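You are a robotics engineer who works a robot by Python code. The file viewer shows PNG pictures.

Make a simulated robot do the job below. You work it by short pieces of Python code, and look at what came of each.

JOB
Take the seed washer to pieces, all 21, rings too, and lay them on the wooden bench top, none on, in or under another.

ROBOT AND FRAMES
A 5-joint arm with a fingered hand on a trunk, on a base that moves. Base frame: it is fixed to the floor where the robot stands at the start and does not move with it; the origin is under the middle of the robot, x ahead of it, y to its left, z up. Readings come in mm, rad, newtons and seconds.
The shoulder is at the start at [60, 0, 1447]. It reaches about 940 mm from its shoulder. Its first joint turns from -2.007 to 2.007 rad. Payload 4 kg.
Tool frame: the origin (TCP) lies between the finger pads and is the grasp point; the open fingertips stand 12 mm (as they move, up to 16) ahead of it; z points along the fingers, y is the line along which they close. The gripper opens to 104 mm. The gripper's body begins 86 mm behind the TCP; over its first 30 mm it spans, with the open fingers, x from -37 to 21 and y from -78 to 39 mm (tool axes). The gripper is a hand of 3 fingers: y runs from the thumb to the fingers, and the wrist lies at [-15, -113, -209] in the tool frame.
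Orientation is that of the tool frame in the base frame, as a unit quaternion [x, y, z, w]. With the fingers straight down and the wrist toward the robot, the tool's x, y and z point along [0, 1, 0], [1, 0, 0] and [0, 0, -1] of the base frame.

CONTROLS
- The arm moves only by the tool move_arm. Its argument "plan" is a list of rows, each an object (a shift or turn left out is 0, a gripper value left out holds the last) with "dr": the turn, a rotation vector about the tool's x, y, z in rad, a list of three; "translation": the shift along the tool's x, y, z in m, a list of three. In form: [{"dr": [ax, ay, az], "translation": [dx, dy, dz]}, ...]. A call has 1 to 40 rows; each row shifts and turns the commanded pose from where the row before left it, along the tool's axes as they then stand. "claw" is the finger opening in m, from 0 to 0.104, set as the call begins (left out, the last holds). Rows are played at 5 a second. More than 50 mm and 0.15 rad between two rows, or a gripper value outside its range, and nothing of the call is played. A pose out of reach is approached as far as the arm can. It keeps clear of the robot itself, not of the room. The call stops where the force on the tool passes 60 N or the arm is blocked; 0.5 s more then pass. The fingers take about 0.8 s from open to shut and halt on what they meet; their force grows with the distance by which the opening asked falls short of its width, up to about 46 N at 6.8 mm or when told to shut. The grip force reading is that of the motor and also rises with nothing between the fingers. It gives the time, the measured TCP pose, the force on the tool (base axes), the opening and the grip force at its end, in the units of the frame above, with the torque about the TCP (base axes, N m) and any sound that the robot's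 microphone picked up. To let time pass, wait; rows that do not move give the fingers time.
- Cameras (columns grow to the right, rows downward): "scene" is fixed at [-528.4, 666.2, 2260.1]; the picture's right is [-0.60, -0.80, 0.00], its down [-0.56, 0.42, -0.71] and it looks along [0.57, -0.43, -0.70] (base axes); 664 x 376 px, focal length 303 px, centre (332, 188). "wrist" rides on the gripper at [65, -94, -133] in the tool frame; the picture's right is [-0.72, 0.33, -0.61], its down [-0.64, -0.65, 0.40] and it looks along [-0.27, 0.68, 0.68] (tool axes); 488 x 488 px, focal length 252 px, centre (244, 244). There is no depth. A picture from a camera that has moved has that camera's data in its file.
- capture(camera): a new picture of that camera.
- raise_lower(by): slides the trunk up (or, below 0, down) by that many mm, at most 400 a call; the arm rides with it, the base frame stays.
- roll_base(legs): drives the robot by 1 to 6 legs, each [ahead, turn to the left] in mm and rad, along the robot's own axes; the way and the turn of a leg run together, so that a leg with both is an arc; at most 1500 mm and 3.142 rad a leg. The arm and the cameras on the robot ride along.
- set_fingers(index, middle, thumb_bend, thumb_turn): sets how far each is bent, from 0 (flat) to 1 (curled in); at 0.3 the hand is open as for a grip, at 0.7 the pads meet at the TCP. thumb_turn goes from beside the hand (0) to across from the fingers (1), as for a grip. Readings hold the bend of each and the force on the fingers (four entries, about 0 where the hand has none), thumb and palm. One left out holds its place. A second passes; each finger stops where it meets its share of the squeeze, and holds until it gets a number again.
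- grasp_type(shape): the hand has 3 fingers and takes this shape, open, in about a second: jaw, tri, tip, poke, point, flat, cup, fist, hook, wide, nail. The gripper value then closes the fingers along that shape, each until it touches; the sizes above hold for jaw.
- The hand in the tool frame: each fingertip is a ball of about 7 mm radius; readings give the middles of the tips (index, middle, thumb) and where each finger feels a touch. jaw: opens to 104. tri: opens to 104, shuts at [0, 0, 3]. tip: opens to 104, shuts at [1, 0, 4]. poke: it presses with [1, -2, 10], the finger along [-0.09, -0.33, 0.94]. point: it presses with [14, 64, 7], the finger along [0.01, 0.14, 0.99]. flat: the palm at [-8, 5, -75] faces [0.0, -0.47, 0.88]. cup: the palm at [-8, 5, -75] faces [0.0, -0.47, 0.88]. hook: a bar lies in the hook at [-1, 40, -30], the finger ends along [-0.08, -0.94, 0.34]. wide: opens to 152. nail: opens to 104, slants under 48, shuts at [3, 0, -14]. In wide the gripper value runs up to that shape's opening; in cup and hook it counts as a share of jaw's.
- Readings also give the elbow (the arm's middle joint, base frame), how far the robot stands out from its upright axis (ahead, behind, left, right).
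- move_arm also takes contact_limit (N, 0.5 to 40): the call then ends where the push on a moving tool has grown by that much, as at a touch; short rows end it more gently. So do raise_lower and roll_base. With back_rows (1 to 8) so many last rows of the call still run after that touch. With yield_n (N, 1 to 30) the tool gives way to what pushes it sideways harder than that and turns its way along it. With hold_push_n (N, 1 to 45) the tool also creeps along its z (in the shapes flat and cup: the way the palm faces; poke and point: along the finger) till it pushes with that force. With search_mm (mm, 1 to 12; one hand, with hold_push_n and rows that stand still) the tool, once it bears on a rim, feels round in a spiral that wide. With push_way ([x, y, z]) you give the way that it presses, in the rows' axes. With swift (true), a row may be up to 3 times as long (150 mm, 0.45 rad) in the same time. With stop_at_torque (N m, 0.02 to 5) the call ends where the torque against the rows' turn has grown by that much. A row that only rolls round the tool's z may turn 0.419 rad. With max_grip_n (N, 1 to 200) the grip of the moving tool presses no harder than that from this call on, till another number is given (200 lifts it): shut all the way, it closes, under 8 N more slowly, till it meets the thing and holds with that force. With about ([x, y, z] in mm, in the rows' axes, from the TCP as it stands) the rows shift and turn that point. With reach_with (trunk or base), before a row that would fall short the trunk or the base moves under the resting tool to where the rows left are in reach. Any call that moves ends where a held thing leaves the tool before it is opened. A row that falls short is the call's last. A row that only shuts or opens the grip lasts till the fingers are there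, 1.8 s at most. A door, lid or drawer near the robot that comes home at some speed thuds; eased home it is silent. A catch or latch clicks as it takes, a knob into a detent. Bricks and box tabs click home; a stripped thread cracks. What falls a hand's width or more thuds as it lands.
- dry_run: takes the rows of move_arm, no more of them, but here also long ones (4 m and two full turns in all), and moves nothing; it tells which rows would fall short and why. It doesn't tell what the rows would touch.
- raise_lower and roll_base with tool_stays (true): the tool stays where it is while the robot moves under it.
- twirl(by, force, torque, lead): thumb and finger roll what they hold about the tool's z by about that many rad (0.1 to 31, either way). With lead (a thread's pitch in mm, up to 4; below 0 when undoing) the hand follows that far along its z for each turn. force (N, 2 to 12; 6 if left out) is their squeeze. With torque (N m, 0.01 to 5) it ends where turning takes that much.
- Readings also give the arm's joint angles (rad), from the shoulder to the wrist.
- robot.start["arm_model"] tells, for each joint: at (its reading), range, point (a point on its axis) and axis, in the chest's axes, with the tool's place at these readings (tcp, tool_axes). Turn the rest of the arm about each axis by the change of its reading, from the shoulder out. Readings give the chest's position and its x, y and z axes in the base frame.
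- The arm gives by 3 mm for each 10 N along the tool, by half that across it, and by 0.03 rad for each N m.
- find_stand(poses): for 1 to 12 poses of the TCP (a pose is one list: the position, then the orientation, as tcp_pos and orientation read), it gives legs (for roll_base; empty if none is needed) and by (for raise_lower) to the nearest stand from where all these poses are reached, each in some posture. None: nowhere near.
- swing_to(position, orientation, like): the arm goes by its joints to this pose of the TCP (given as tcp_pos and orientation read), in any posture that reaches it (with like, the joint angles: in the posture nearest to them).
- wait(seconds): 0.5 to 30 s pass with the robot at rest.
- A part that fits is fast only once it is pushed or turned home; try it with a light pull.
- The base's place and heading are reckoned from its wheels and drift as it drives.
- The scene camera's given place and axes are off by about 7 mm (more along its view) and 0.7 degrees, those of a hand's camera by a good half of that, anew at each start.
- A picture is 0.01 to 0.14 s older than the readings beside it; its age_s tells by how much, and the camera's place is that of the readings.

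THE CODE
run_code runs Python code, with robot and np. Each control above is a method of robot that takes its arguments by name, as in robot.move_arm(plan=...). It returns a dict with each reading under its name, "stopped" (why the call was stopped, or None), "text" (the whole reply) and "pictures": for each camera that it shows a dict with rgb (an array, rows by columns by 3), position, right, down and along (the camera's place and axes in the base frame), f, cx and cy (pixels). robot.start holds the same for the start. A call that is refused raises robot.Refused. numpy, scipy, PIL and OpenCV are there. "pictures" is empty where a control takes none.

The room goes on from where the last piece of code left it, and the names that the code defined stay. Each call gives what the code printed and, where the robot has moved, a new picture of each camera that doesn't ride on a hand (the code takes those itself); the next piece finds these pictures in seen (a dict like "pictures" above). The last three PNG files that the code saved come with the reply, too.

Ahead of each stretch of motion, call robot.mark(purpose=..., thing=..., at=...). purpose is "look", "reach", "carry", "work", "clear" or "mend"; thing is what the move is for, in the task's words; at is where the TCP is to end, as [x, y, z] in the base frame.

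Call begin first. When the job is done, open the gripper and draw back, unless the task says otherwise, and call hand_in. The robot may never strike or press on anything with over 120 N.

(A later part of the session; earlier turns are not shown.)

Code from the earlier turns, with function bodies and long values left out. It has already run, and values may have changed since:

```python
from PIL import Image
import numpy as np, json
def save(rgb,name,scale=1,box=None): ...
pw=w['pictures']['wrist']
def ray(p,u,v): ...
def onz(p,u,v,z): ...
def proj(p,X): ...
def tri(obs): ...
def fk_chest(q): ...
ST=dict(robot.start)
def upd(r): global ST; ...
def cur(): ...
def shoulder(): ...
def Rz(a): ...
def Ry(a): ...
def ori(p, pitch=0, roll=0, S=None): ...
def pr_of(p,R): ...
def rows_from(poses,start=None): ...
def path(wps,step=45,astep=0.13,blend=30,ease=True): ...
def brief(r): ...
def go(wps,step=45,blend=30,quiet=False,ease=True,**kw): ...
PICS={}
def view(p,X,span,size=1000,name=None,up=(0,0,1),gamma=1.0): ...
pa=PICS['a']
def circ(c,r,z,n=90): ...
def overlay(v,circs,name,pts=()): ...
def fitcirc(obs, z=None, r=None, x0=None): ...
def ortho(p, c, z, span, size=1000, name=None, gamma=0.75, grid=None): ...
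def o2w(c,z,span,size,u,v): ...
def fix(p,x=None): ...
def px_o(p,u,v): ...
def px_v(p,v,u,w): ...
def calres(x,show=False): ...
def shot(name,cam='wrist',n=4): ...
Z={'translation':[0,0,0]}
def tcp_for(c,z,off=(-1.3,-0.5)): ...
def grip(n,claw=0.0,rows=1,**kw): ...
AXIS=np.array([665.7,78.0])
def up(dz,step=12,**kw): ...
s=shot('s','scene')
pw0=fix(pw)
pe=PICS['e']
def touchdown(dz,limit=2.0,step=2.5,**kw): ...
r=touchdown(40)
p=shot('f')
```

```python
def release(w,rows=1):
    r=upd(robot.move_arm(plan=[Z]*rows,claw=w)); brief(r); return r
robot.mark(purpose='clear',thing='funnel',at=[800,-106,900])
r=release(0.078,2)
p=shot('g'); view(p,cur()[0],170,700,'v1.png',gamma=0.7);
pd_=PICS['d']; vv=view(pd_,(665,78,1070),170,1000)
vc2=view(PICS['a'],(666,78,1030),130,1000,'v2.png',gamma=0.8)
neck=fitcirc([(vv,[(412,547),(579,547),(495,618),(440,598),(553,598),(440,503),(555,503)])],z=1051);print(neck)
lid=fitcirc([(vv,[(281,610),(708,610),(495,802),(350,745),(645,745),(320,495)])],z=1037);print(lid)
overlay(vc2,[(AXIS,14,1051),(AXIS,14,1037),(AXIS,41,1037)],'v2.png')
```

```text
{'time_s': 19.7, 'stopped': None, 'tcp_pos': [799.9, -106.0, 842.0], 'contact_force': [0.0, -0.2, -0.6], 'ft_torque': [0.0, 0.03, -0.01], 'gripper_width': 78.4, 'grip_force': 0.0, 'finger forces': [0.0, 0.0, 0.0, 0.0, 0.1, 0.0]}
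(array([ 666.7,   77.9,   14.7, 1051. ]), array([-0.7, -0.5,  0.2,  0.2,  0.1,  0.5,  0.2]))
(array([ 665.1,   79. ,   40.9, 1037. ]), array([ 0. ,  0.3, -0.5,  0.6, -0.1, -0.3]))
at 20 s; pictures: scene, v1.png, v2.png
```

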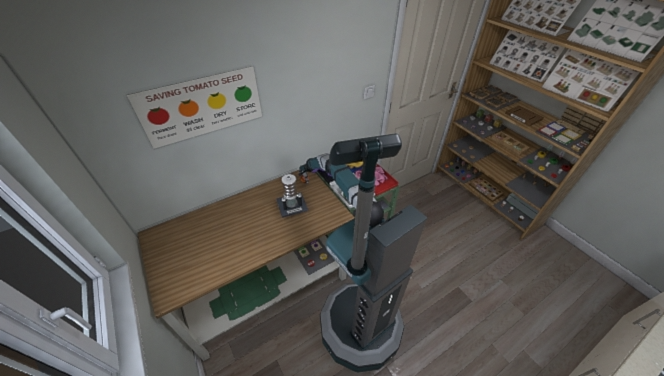

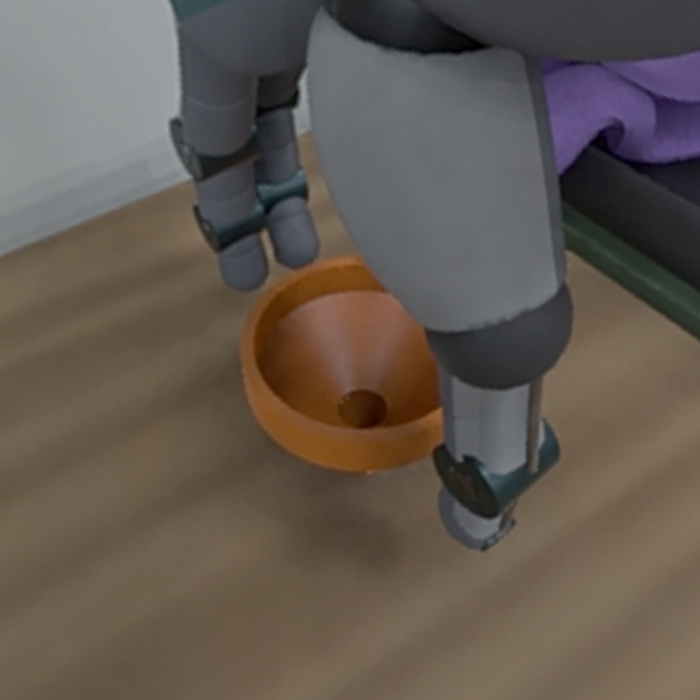

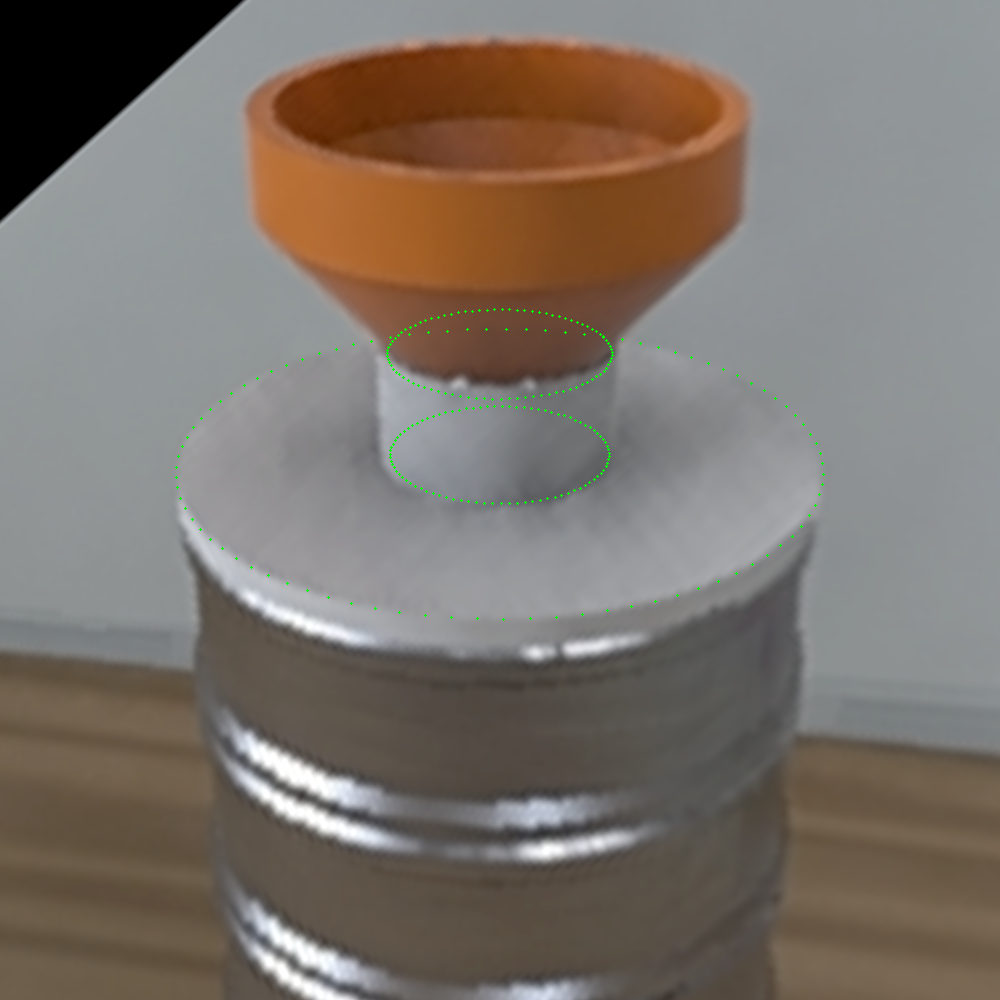

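```python
AXIS=np.array([666.0,78.3])
t=tcp_for(AXIS,1050)
robot.mark(purpose='reach',thing='lid of the seed washer',at=t.tolist())
r=go([(800,-106,910),(750,-50,1085),(t[0],t[1],1105),(t[0],t[1],1062)],blend=45)
r=go([t],step=12,claw=0.05)
r=grip(12,rows=3)
p=shot('h'); view(p,(666,78,1035),150,900,'v1.png',gamma=0.8);
```

```text
{'time_s': 22.4, 'stopped': None, 'tcp_pos': [664.7, 81.0, 1058.3], 'contact_force': [0.2, -0.6, 0.1], 'ft_torque': [0.0, 0.02, -0.03], 'gripper_width': 78.4, 'grip_force': 0.0, 'finger forces': [0.0, 0.1, 0.1, 0.0, 0.0, 0.0]}
{'time_s': 23.0, 'stopped': None, 'tcp_pos': [666.4, 79.2, 1051.7], 'contact_force': [-0.5, 0.5, -0.3], 'ft_torque': [0.0, 0.01, 0.01], 'gripper_width': 61.6, 'grip_force': 0.0, 'finger forces': [0.1, 0.0, 0.0, 0.0, 0.0, 0.0]}
{'time_s': 25.3, 'stopped': None, 'tcp_pos': [666.4, 79.5, 1051.7], 'contact_force': [-0.2, -0.2, -0.1], 'ft_torque': [0.01, -0.01, 0.04], 'gripper_width': 21.5, 'grip_force': 9.8, 'finger forces': [5.7, 2.2, 0.0, 0.0, 7.7, 0.0]}
[[6.4, 16.6, 3.9], [-11.0, 16.0, 3.8], [-0.7, -21.7, 2.6]]
at 25 s; pictures: scene, v1.png
```

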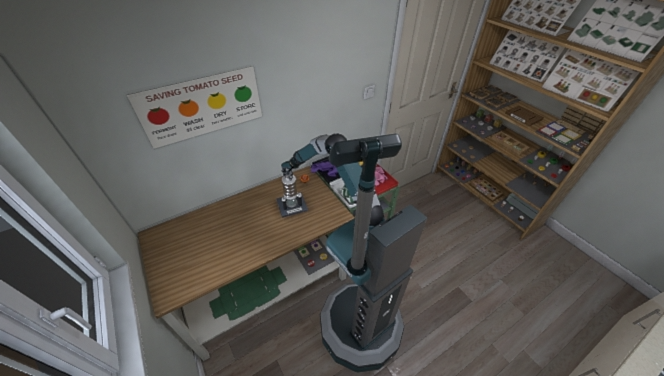

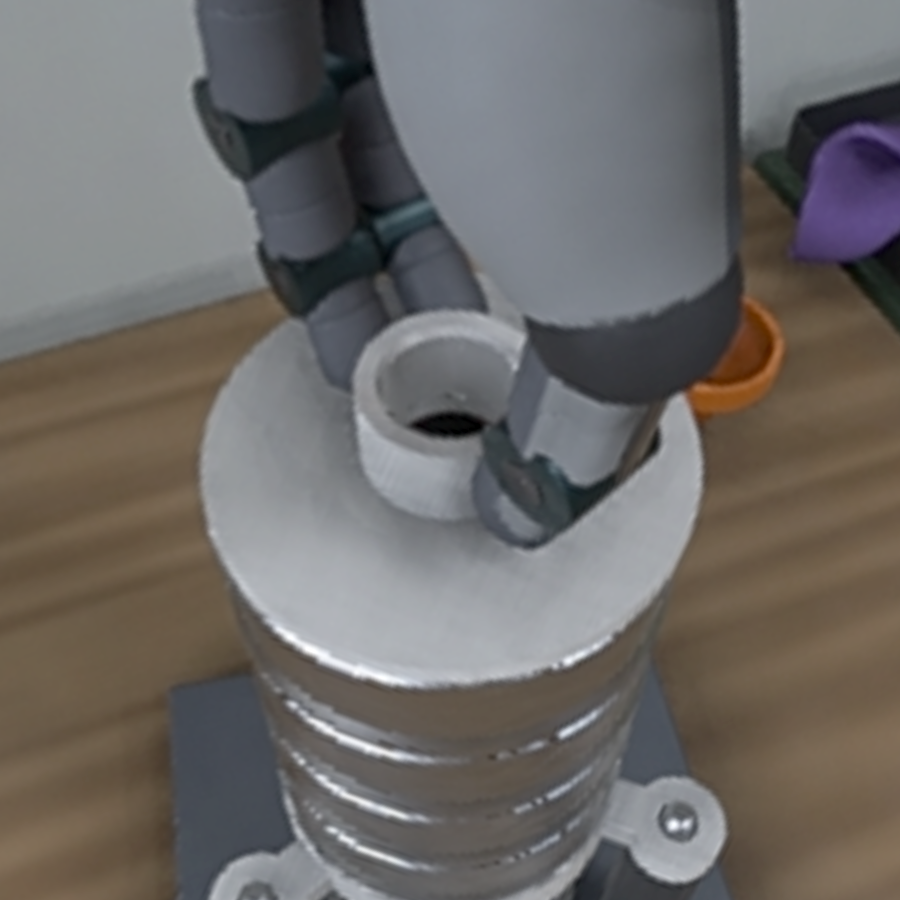

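```python
robot.mark(purpose='carry',thing='lid',at=[522,591,825])
r=up(55)
p=shot('i'); view(p,(666,78,1050),150,1000,'v1.png',gamma=0.8);
s=shot('s','scene'); save(s['rgb'],'s.png',10,(250,140,340,230))
```

```text
{'time_s': 27.0, 'stopped': None, 'tcp_pos': [668.2, 79.2, 1107.8], 'contact_force': [-0.4, -0.1, -0.9], 'ft_torque': [0.01, 0.01, 0.0], 'gripper_width': 22.2, 'grip_force': 11.2, 'finger forces': [7.6, 3.0, 0.0, 0.0, 10.3, 0.0]}
at 27 s; pictures: scene, v1.png, s.png
```

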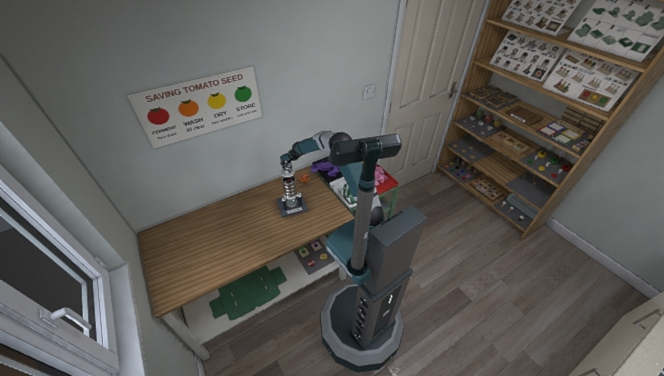

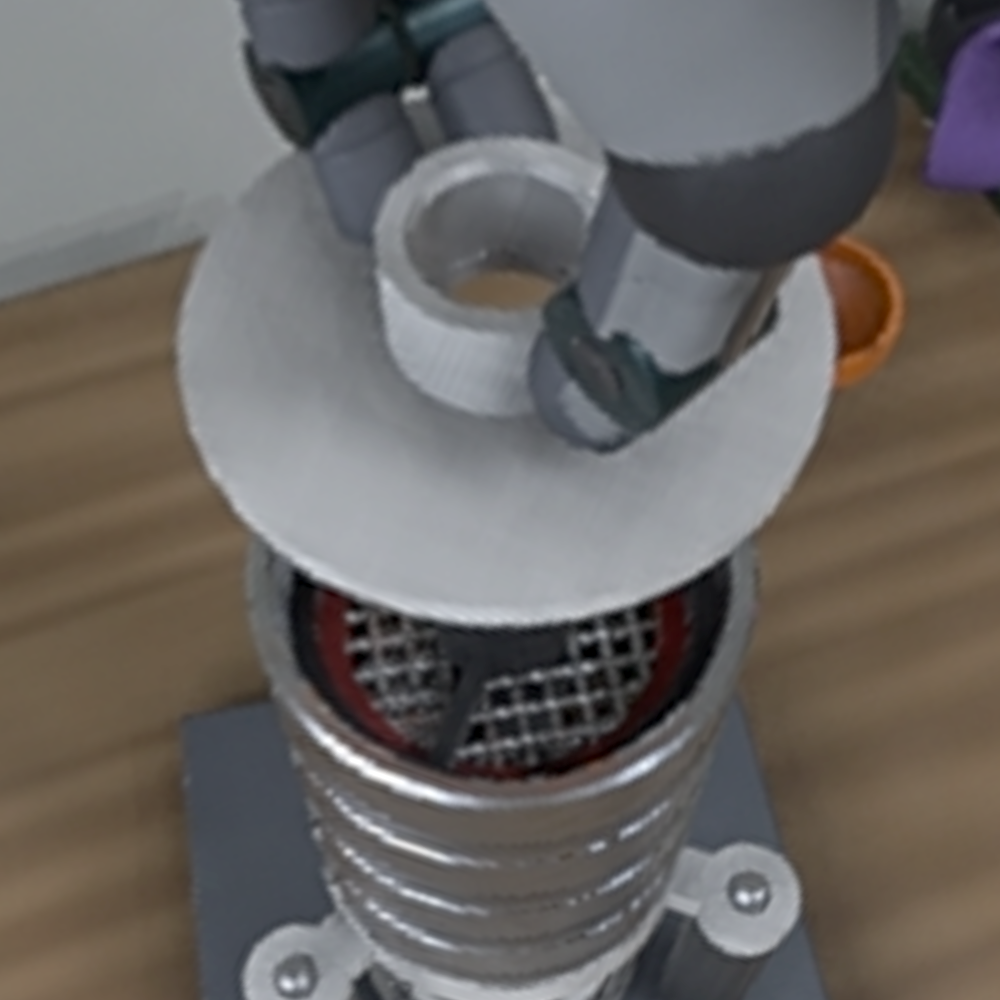

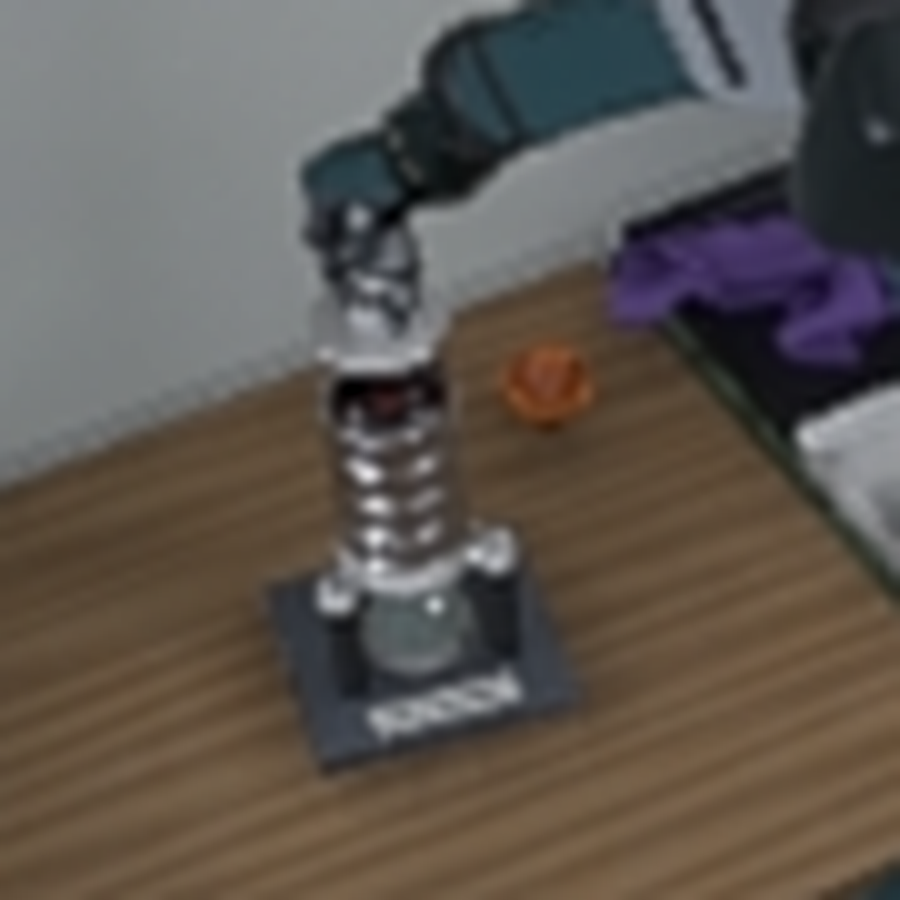

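```python
robot.mark(purpose='carry',thing='lid',at=[690,-105,828])
r=go([(680,-95,1100),(690,-108,980),(690,-108,848)],blend=70)
r=touchdown(32)
p=shot('j'); view(p,cur()[0],170,800,'v1.png',gamma=0.7);
```

```text
{'time_s': 29.5, 'stopped': None, 'tcp_pos': [687.9, -107.3, 844.9], 'contact_force': [0.8, -0.2, 0.4], 'ft_torque': [-0.02, 0.02, 0.02], 'gripper_width': 22.1, 'grip_force': 11.8, 'finger forces': [7.6, 3.1, 0.0, 0.0, 10.1, 0.0]}
{'time_s': 32.3, 'stopped': "stopped in row 12: the force on the tool changed by as much as was asked; the commanded pose now lies on the row's line, as far along as the tool got", 'tcp_pos': [689.1, -107.7, 822.8], 'contact_force': [-0.9, -1.0, -0.2], 'ft_torque': [0.0, -0.04, 0.0], 'gripper_width': 21.9, 'grip_force': 12.0, 'finger forces': [8.0, 3.4, 0.0, 0.0, 10.9, 0.0]}
at 32 s; pictures: scene, v1.png
```

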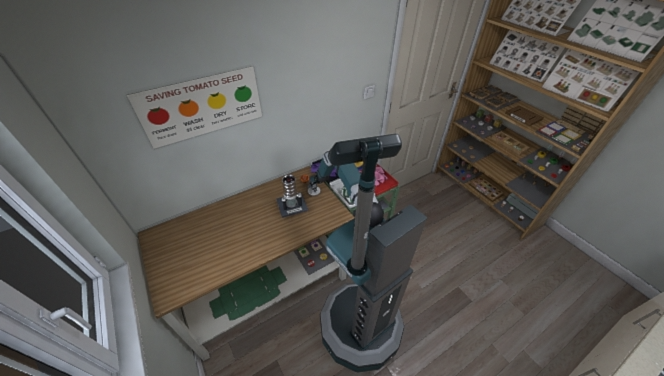

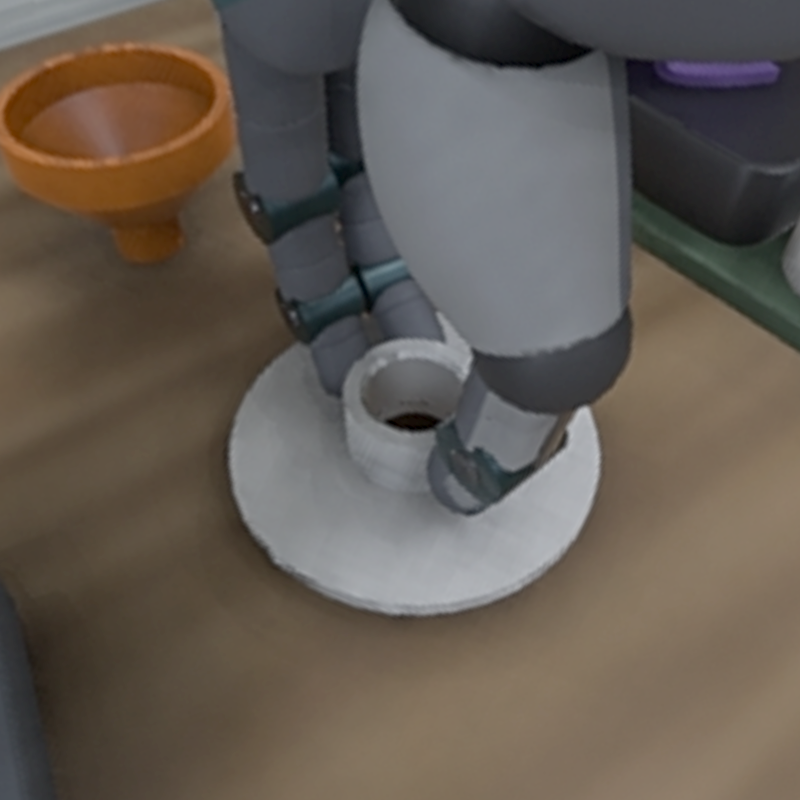

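```python
robot.mark(purpose='clear',thing='lid',at=[689,-108,880])
r=release(0.045,1)
robot.mark(purpose='reach',thing='top sieve',at=[680,35,1065])
r=go([(689,-108,900),(685,-60,1065),(680,35,1068)],blend=50)
p=shot('k',n=8); save(p['rgb'],'w.png',2); vk=view(p,(666,78,1020),110,1000,'v1.png',gamma=0.6);
```

```text
{'time_s': 33.5, 'stopped': None, 'tcp_pos': [689.1, -107.7, 822.4], 'contact_force': [-0.4, -0.8, -0.5], 'ft_torque': [0.0, -0.01, 0.0], 'gripper_width': 44.7, 'grip_force': 0.1, 'finger forces': [0.1, 0.1, 0.0, 0.0, 0.0, 0.0]}
{'time_s': 35.9, 'stopped': None, 'tcp_pos': [679.8, 33.0, 1068.8], 'contact_force': [0.1, -0.3, -0.4], 'ft_torque': [0.04, 0.0, 0.0], 'gripper_width': 44.4, 'grip_force': 0.1, 'finger forces': [0.1, 0.0, 0.0, 0.0, 0.0, 0.1]}
at 36 s; pictures: scene, w.png, v1.png
```

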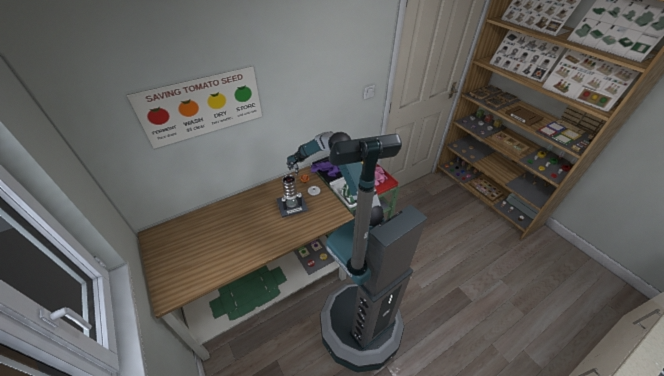

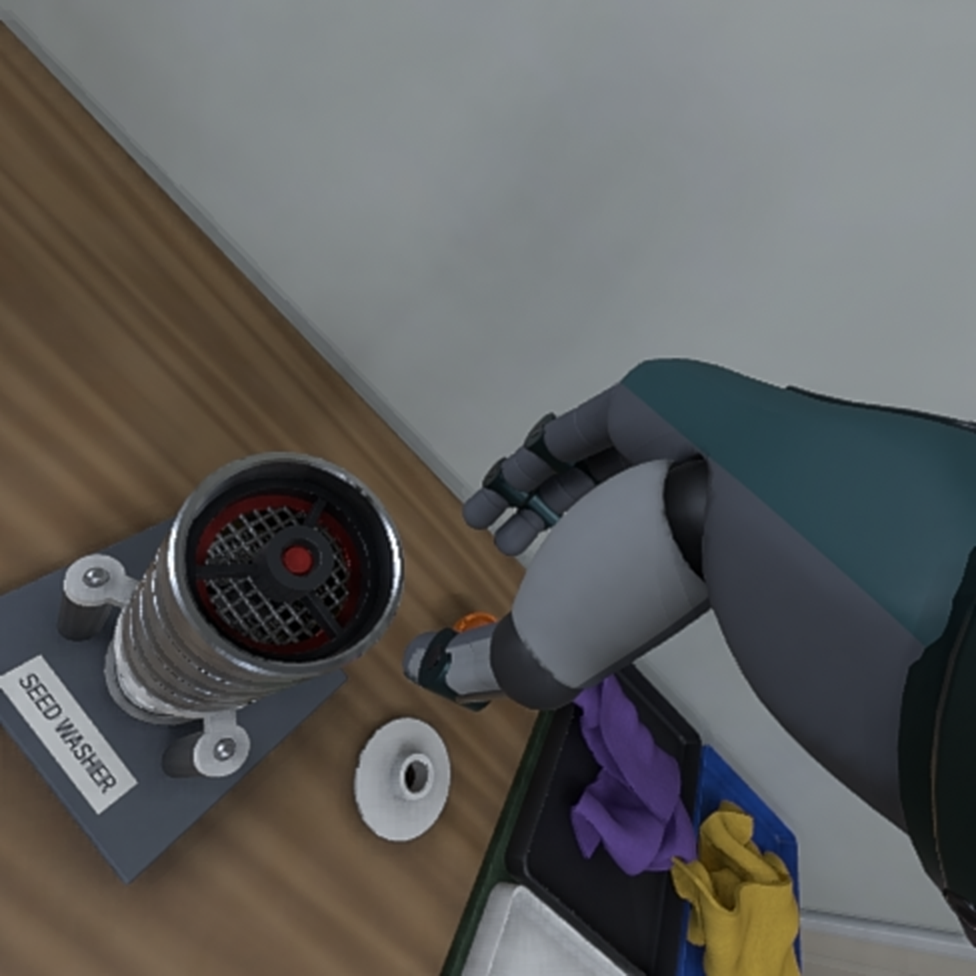

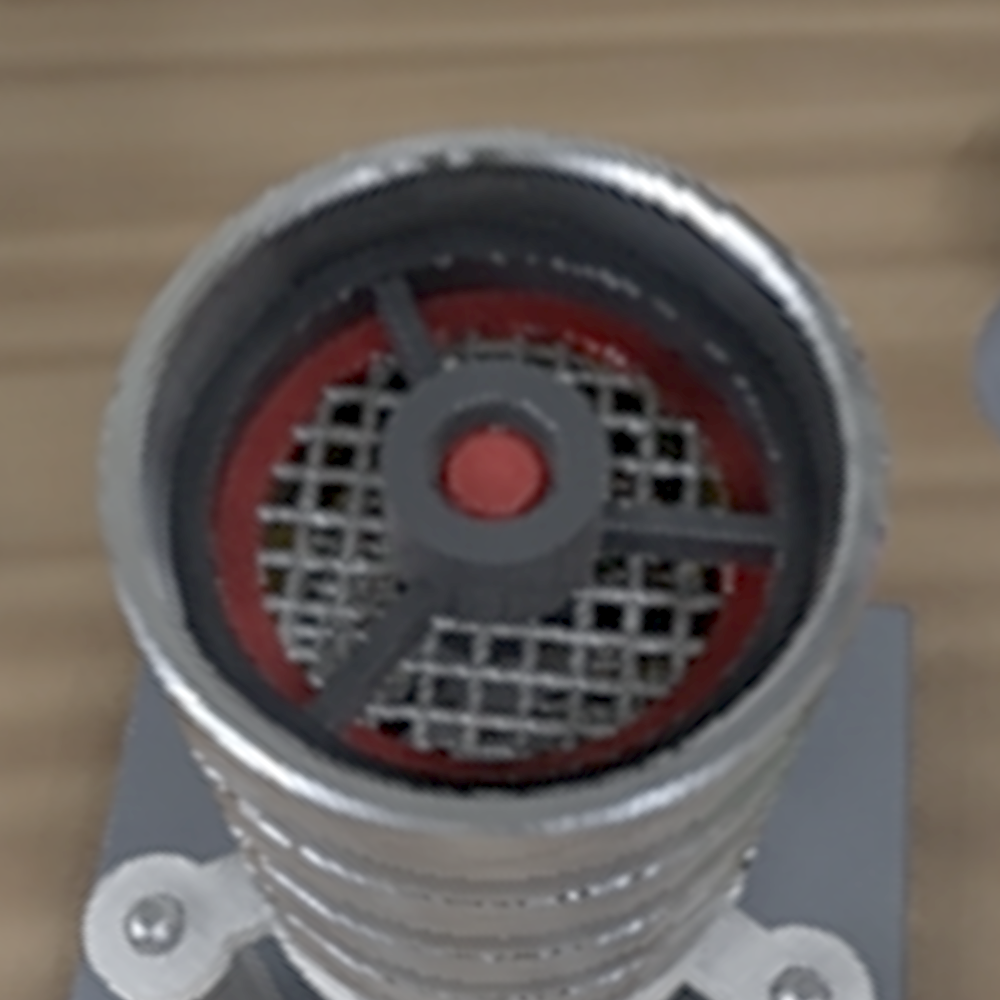

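```python
def onaxis(v,u,w,c=None):
    c=AXIS if c is None else c
    o,d=ray(v,u,w); t=((c-o[:2])@d[:2])/(d[:2]@d[:2]); return o+t*d
for z in (1031,1033,1035):
    print('rim',fitcirc([(vk,[(100,480),(887,475),(495,127),(495,838),(215,225),(775,220)])],z=z))
    print('rim in',fitcirc([(vk,[(845,470),(495,170),(495,797),(260,715),(735,715)])],z=z))
print('hub top',onaxis(vk,497,463), 'stem top',onaxis(vk,497,473),'hub bottom',onaxis(vk,497,525),'mesh',onaxis(vk,497,548), 'ring top', onaxis(vk,497,515))
for z in (1022,1026,1030):
    print('hub',fitcirc([(vk,[(385,465),(609,465),(497,360),(497,566)])],z=z))
print('stem',fitcirc([(vk,[(447,474),(547,474),(497,428),(497,521)])],z=1025))
print('mesh',fitcirc([(vk,[(258,550),(497,335),(730,545),(497,760)])],z=1008))
print('red',fitcirc([(vk,[(215,545),(497,288),(778,545),(497,782)])],z=1008))
print(p['position'])
overlay(view(PICS['a'],(666,78,970),190,1100,gamma=.8),[(AXIS,41,z) for z in (1034,1006,978,950,922)],'v1.png')
```

```text
rim (array([ 667. ,   78.4,   41.5, 1031. ]), array([ 0.3,  0.6,  0.2, -0.3, -0.2, -0.6]))
rim in (array([ 665.6,   78.5,   36.5, 1031. ]), array([ 0.1, -0.1,  0. ,  0. , -0.2]))
rim (array([ 666. ,   78.6,   41. , 1033. ]), array([ 0.3,  0.6,  0.2, -0.3, -0.2, -0.6]))
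rim in (array([ 664.6,   78.6,   36.1, 1033. ]), array([ 0.1, -0.1,  0. ,  0. , -0.2]))
rim (array([ 665. ,   78.7,   40.5, 1035. ]), array([ 0.3,  0.5,  0.2, -0.3, -0.2, -0.6]))
rim in (array([ 663.6,   78.8,   35.6, 1035. ]), array([ 0.1, -0.1,  0. ,  0. , -0.1]))
hub top [ 666.    78.3 1029.1] stem top [ 666.    78.3 1026.8] hub bottom [ 666.    78.3 1013.6] mesh [ 666.    78.4 1007.2] ring top [ 666.    78.3 1016.2]
hub (array([ 669.9,   77.6,   12.5, 1022. ]), array([ 0.2,  0.2, -0.2, -0.2]))
hub (array([ 667.9,   78. ,   12.2, 1026. ]), array([ 0.2,  0.2, -0.2, -0.2]))
hub (array([ 665.9,   78.3,   11.9, 1030. ]), array([ 0.2,  0.2, -0.2, -0.2]))
stem (array([ 666.8,   78.2,    5.5, 1025. ]), array([ 0.1,  0.1, -0.1, -0.1]))
mesh (array([ 667.3,   78.5,   27.2, 1008. ]), array([-0.1,  0.2, -0.1,  0.1]))
red (array([ 669.4,   77.8,   32.3, 1008. ]), array([-0.5,  0.6, -0.5,  0.5]))
[ 579.6   93.8 1202.5]
at 36 s; pictures: v1.png
```

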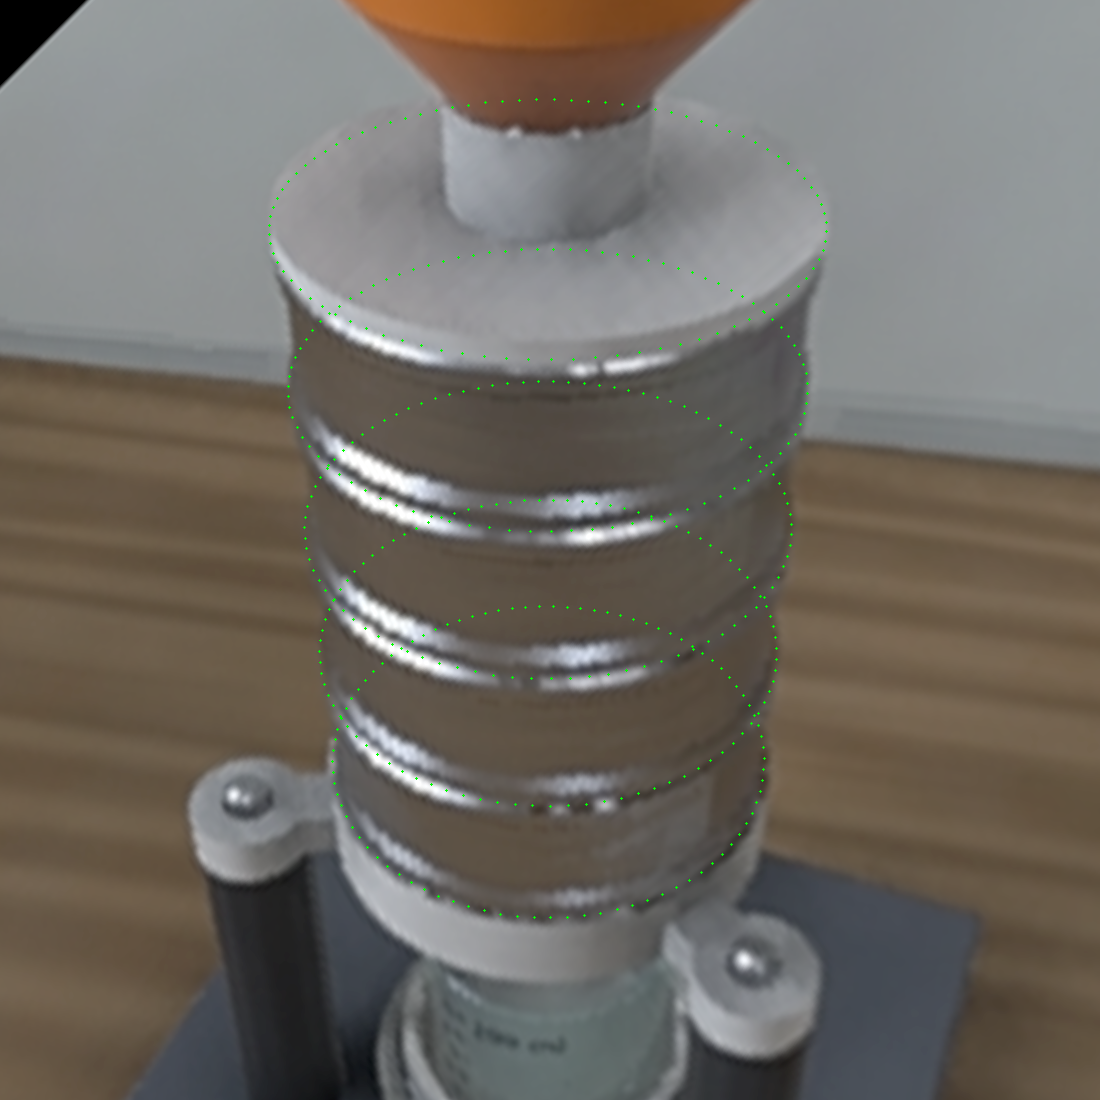

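```python
t=tcp_for(AXIS,1028.5,off=(-1.8,-1.0))
robot.mark(purpose='reach',thing='ring in the top sieve',at=t.tolist())
r=go([(t[0],t[1],1066),(t[0],t[1],1050)],step=25,claw=0.032)
print(r['fingertips'])
r=go([t],step=8,contact_limit=4)
p=shot('l'); view(p,(666,78,1025),120,900,'v1.png',gamma=0.6);
```

```text
{'time_s': 37.1, 'stopped': None, 'tcp_pos': [668.0, 80.8, 1049.5], 'contact_force': [0.1, -0.2, -0.5], 'ft_torque': [0.0, -0.02, 0.04], 'gripper_width': 33.1, 'grip_force': 0.1, 'finger forces': [0.0, 0.0, 0.0, 0.0, 0.0, 0.1]}
[[5.3, 22.5, 3.8], [-10.3, 22.7, 4.2], [0.5, -23.2, 2.9]]
{'time_s': 38.8, 'stopped': "stopped in row 4: the force on the tool changed by as much as was asked; the commanded pose now lies on the row's line, as far along as the tool got", 'tcp_pos': [665.9, 80.3, 1035.0], 'contact_force': [-0.6, 0.5, 2.1], 'ft_torque': [-0.02, -0.09, -0.04], 'gripper_width': 30.8, 'grip_force': 0.2, 'finger forces': [0.0, 2.1, 0.0, 0.0, 0.1, 0.0]}
at 39 s; pictures: scene, v1.png
```

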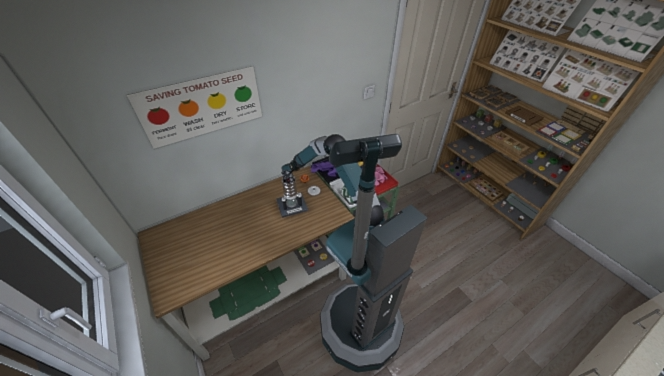

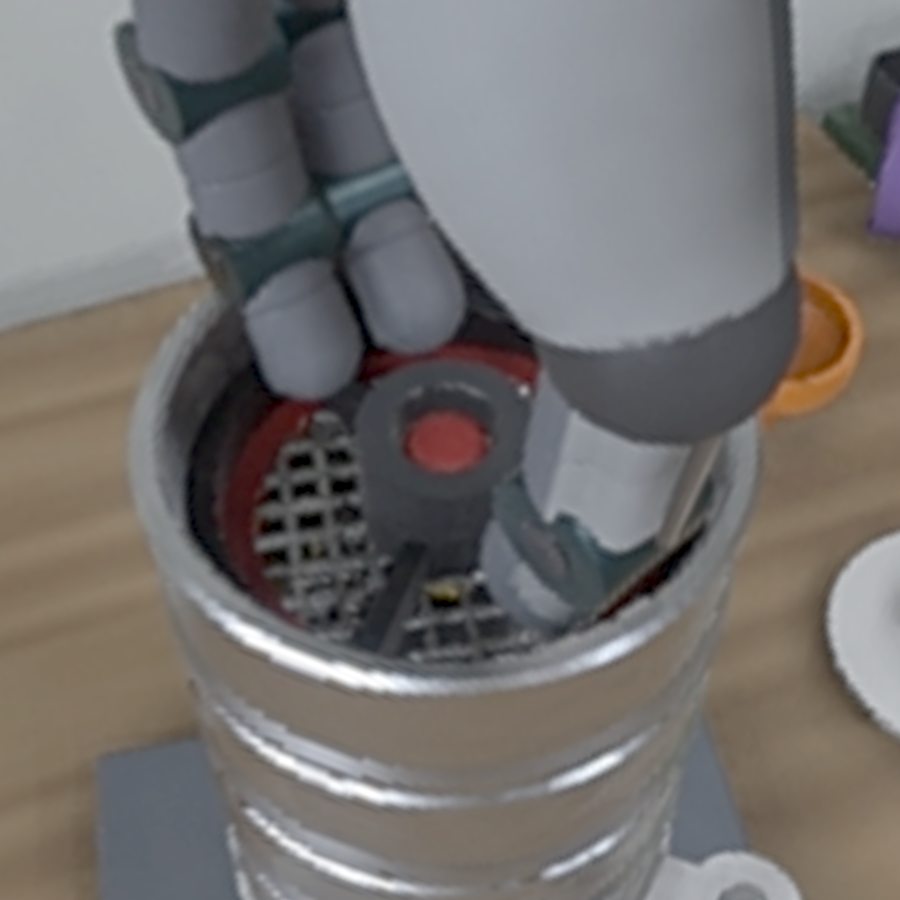

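```python
print(ST['text'])
pl=PICS['l']; vl=view(pl,(666,78,1025),120,900)
print('rim',fitcirc([(vl,[(131,460),(762,460),(450,695),(250,640),(650,640),(190,320)])],z=1033))
print('hub',fitcirc([(vl,[(355,425),(445,360),(445,498),(385,375),(505,378)])],z=1029))
```

```text
time_s: 38.8
tcp_pos: [665.9, 80.3, 1035.0]
orientation: [0.668, 0.745, 0.002, 0.002]
contact_force: [-0.6, 0.5, 2.1]
ft_torque: [-0.02, -0.09, -0.04]
gripper_width: 30.8
grip_force: 0.2
shape: jaw
bend: [0.58, 0.58, 0.59, 1.0]
finger forces: [0.0, 2.1, 0.0, 0.0, 0.1, 0.0]
fingertips: [[5.9, 22.5, 4.1], [-10.3, 22.7, 4.2], [0.6, -23.6, 3.1]]
touch: [-, [-11.7, 36.7, 1.8], -]
joint angles: [-0.108, 0.644, 0.0, 1.775, 0.0, 0.072, 0.0]
elbow: [294.3, 22.3, 1485.5]
joints allow a turn about the tool's z of: [0.0, 0.0]
trunk travel left (down, up): [-748.0, 242.0]
robot x, y, heading: [-3.3, -3.2, 0.001]
stands out: [727.0, 286.0, 326.0, 326.0]
chest position: [-0.6, 0.3, 1234.6]
chest axes: [[1.0, 0.0, 0.0002], [0.0, 1.0, -0.0001], [-0.0002, 0.0001, 1.0]]
stopped in row 4: the force on the tool changed by as much as was asked; the commanded pose now lies on the row's line, as far along as the tool got
rim (array([ 664.5,   79.1,   39.9, 1033. ]), array([-0.3,  0. ,  0. ,  0.2, -0.1,  0.2]))
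hub (array([ 667. ,   78.3,   11.9, 1029. ]), array([ 0.2,  0. , -0.1, -0.2,  0.1]))
at 39 s; pictures: none, as the robot has not moved
```

```python
p,R=cur()
poses=[(p,R),(p,R),(p+[0,0,-1.5],R),(p+[0,0,-3],R),(p+[0,0,-4.5],R),(p+[0,0,-5.5],R)]
r=upd(robot.move_arm(plan=rows_from(poses),claw=0.024,contact_limit=3)); brief(r); print(r['fingertips'],r.get('touch'))
p=shot('m'); view(p,(666,78,1025),120,900,'v1.png',gamma=0.6);
```

```text
{'time_s': 40.5, 'stopped': "stopped in row 5: the force on the tool changed by as much as was asked; the commanded pose now lies on the row's line, as far along as the tool got", 'tcp_pos': [665.1, 83.2, 1033.9], 'contact_force': [0.7, -0.1, 0.3], 'ft_torque': [0.01, -0.04, 0.02], 'gripper_width': 23.1, 'grip_force': 2.5, 'finger forces': [0.7, 0.9, 0.1, 0.1, 0.7, 0.1]}
[[5.3, 17.8, 2.9], [-9.9, 18.2, 3.0], [-0.1, -16.2, 2.1]] [[2.4, 12.9, 3.1], [-6.3, 13.0, 3.2], [0.3, -8.2, 3.5]]
at 40 s; pictures: scene, v1.png
```

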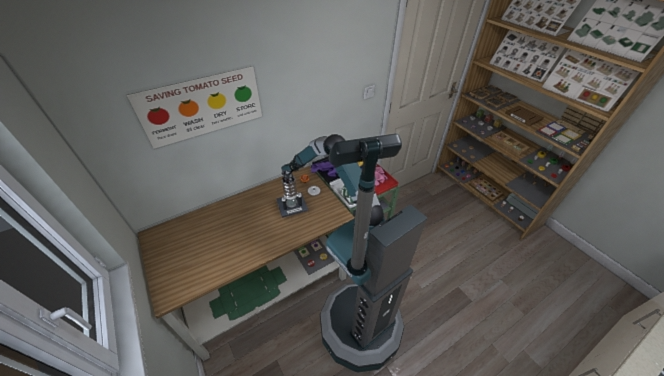

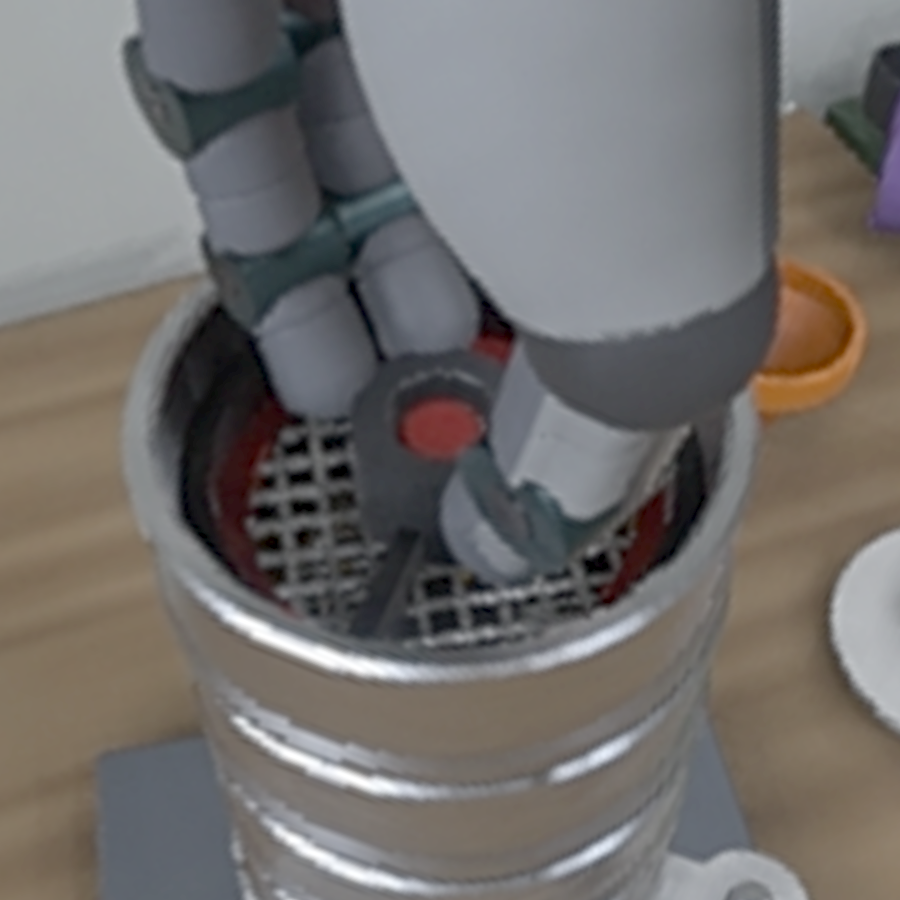

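```python
p,R=cur()
poses=[(p+[0,0,-1.2*i],R) for i in (1,2,3)]
r=upd(robot.move_arm(plan=rows_from(poses),contact_limit=6)); brief(r); print(r['fingertips'],r.get('touch'))
r=grip(10,rows=2); print(r.get('touch'))
p=shot('m'); view(p,(666,78,1025),120,900,'v1.png',gamma=0.6);
```

```text
{'time_s': 41.4, 'stopped': None, 'tcp_pos': [667.2, 82.4, 1031.4], 'contact_force': [0.1, 0.5, 2.7], 'ft_torque': [-0.01, -0.13, -0.01], 'gripper_width': 23.8, 'grip_force': 0.5, 'finger forces': [0.1, 3.7, 0.0, 0.1, 0.1, 0.0]}
[[6.0, 18.5, 3.9], [-11.4, 16.6, 3.1], [1.0, -17.7, 2.3]] [None, [-12.2, 37.0, -1.2], None]
{'time_s': 42.3, 'stopped': None, 'tcp_pos': [666.4, 81.5, 1030.5], 'contact_force': [-0.4, 0.9, 2.7], 'ft_torque': [-0.02, -0.01, -0.02], 'gripper_width': 22.4, 'grip_force': 10.0, 'finger forces': [3.5, 4.1, 0.1, 0.0, 6.0, 0.0]}
[[6.6, 16.9, 2.7], [-11.4, 16.6, 3.1], [-0.3, -14.8, 2.2]]
[[2.0, 13.1, 2.5], [-7.1, 13.0, 3.0], [-0.1, -9.0, 1.8]]
at 42 s; pictures: scene, v1.png
```

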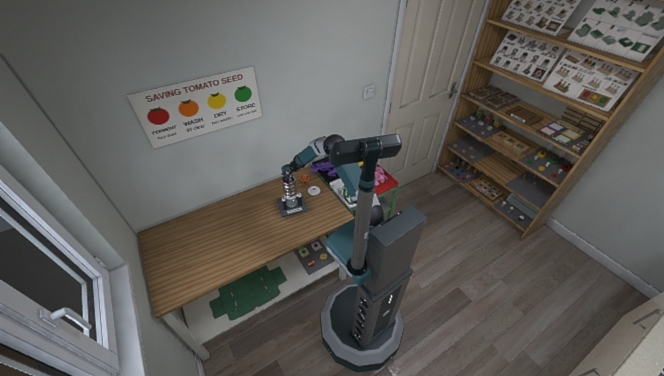

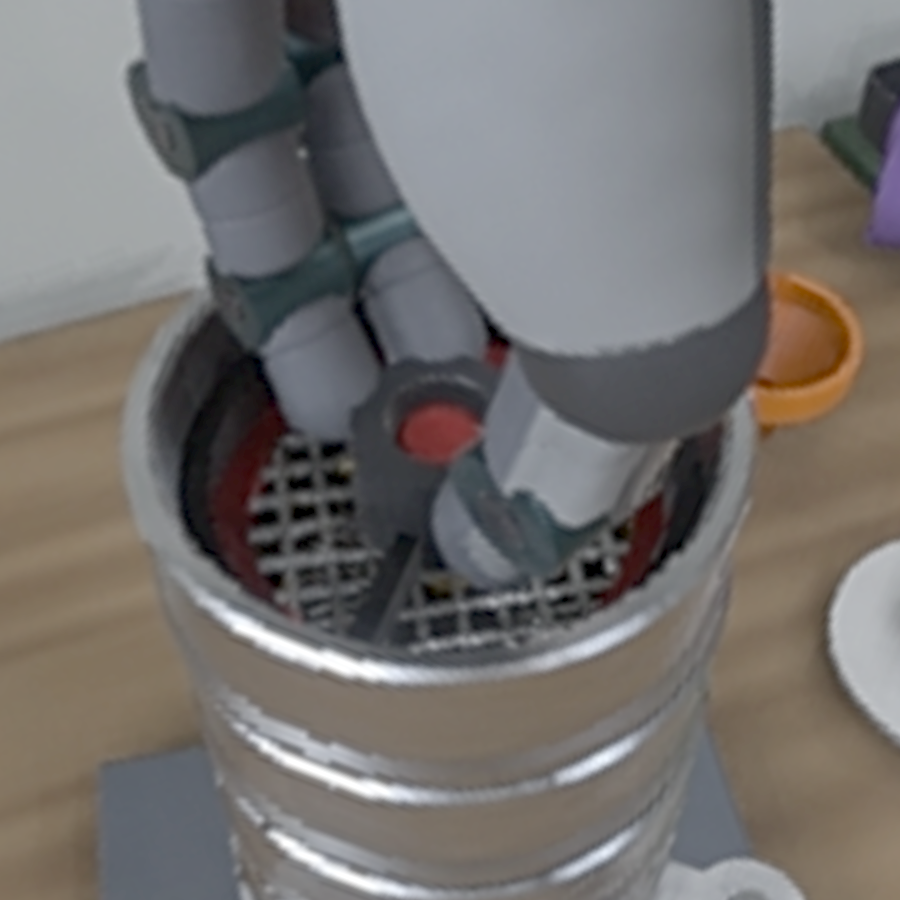

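```python
robot.mark(purpose='carry',thing='ring of the top sieve',at=[522,591,822])
p,R=cur()
zs=[1,2.5,4.5,7,10,14,19,24,29,34,39]
poses=[(p+[0,0,z],R) for z in zs]
r=upd(robot.move_arm(plan=rows_from(poses),contact_limit=8)); brief(r); print(r['fingertips'],r.get('touch'))
p=shot('n'); view(p,(666,78,1035),120,900,'v1.png',gamma=0.6);
```

```text
{'time_s': 44.9, 'stopped': None, 'tcp_pos': [666.9, 82.2, 1069.1], 'contact_force': [0.0, 0.0, -1.3], 'ft_torque': [0.01, 0.0, -0.01], 'gripper_width': 19.0, 'grip_force': 10.2, 'finger forces': [4.9, 4.1, 0.0, 0.1, 7.9, 0.1]}
[[6.6, 16.9, 2.7], [-11.5, 16.6, 2.8], [1.2, -13.4, 1.6]] [[2.9, 13.5, 3.0], [-7.3, 12.6, 3.1], [0.0, -9.2, 2.9]]
at 45 s; pictures: scene, v1.png
```

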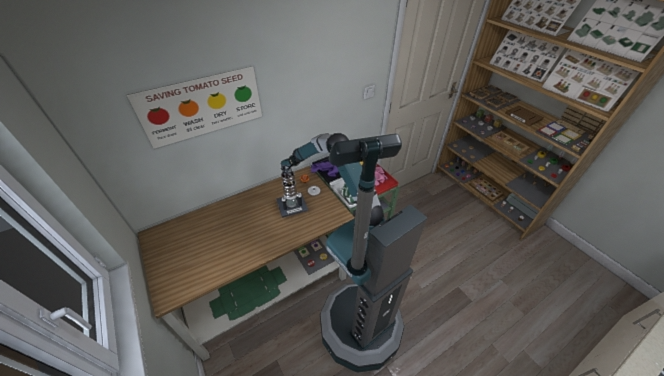

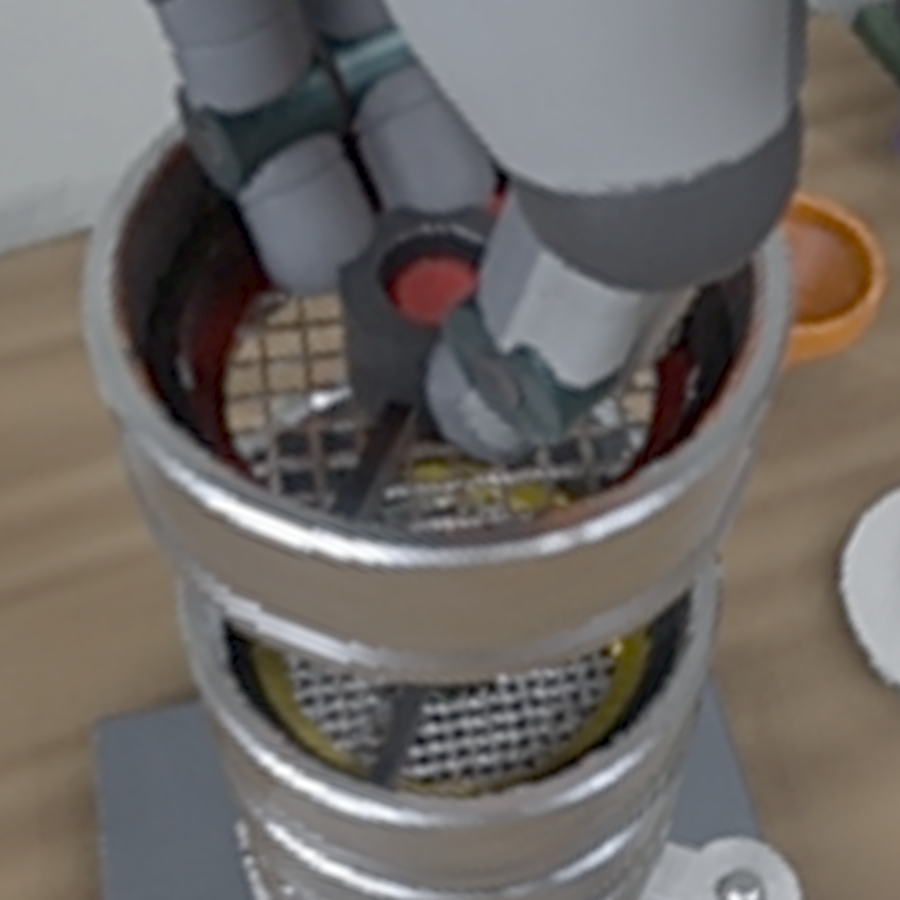

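```python
r=upd(robot.wait(seconds=1.5)); print(r['text'])
p=shot('n',n=16); view(p,cur()[0]-[0,0,10],95,1100,'v1.png',gamma=0.45);
def stretch(v,name,lo=0,hi=110):
    im=np.clip((v['rgb'].astype(float)-lo)/(hi-lo),0,1)**0.8*255; Image.fromarray(im.astype(np.uint8)).save(name)
stretch(view(PICS['k'],(666,78,1022),90,1100),'v2.png',5,90)
stretch(view(PICS['l'],(666,78,1022),90,1100),'v3.png',5,90)
```

```text
time_s: 46.4
tcp_pos: [666.9, 82.2, 1068.8]
orientation: [0.668, 0.745, 0.001, 0.0]
contact_force: [-0.4, 0.0, -1.1]
mean force: [0.28, -0.01, -1.13]
ft_torque: [0.0, -0.02, -0.01]
gripper_width: 19.0
grip_force: 9.5
shape: jaw
bend: [0.63, 0.63, 0.64, 1.0]
finger forces: [4.9, 4.0, 0.0, 0.1, 7.8, 0.0]
fingertips: [[6.1, 15.7, 3.9], [-11.5, 16.6, 2.8], [1.2, -13.4, 1.6]]
touch: [[3.2, 13.2, 3.3], [-7.3, 13.0, 2.6], [-0.6, -9.3, 3.3]]
joint angles: [-0.108, 0.579, 0.0, 1.761, 0.0, 0.154, 0.002]
elbow: [273.8, 25.7, 1497.7]
trunk travel left (down, up): [-748.0, 242.0]
robot x, y, heading: [-3.3, -3.2, 0.001]
stands out: [724.0, 286.0, 326.0, 326.0]
chest position: [-0.2, 0.3, 1234.6]
chest axes: [[1.0, 0.0, -0.0001], [0.0, 1.0, -0.0001], [0.0001, 0.0001, 1.0]]
at 46 s; pictures: scene, v1.png, v2.png, v3.png
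```

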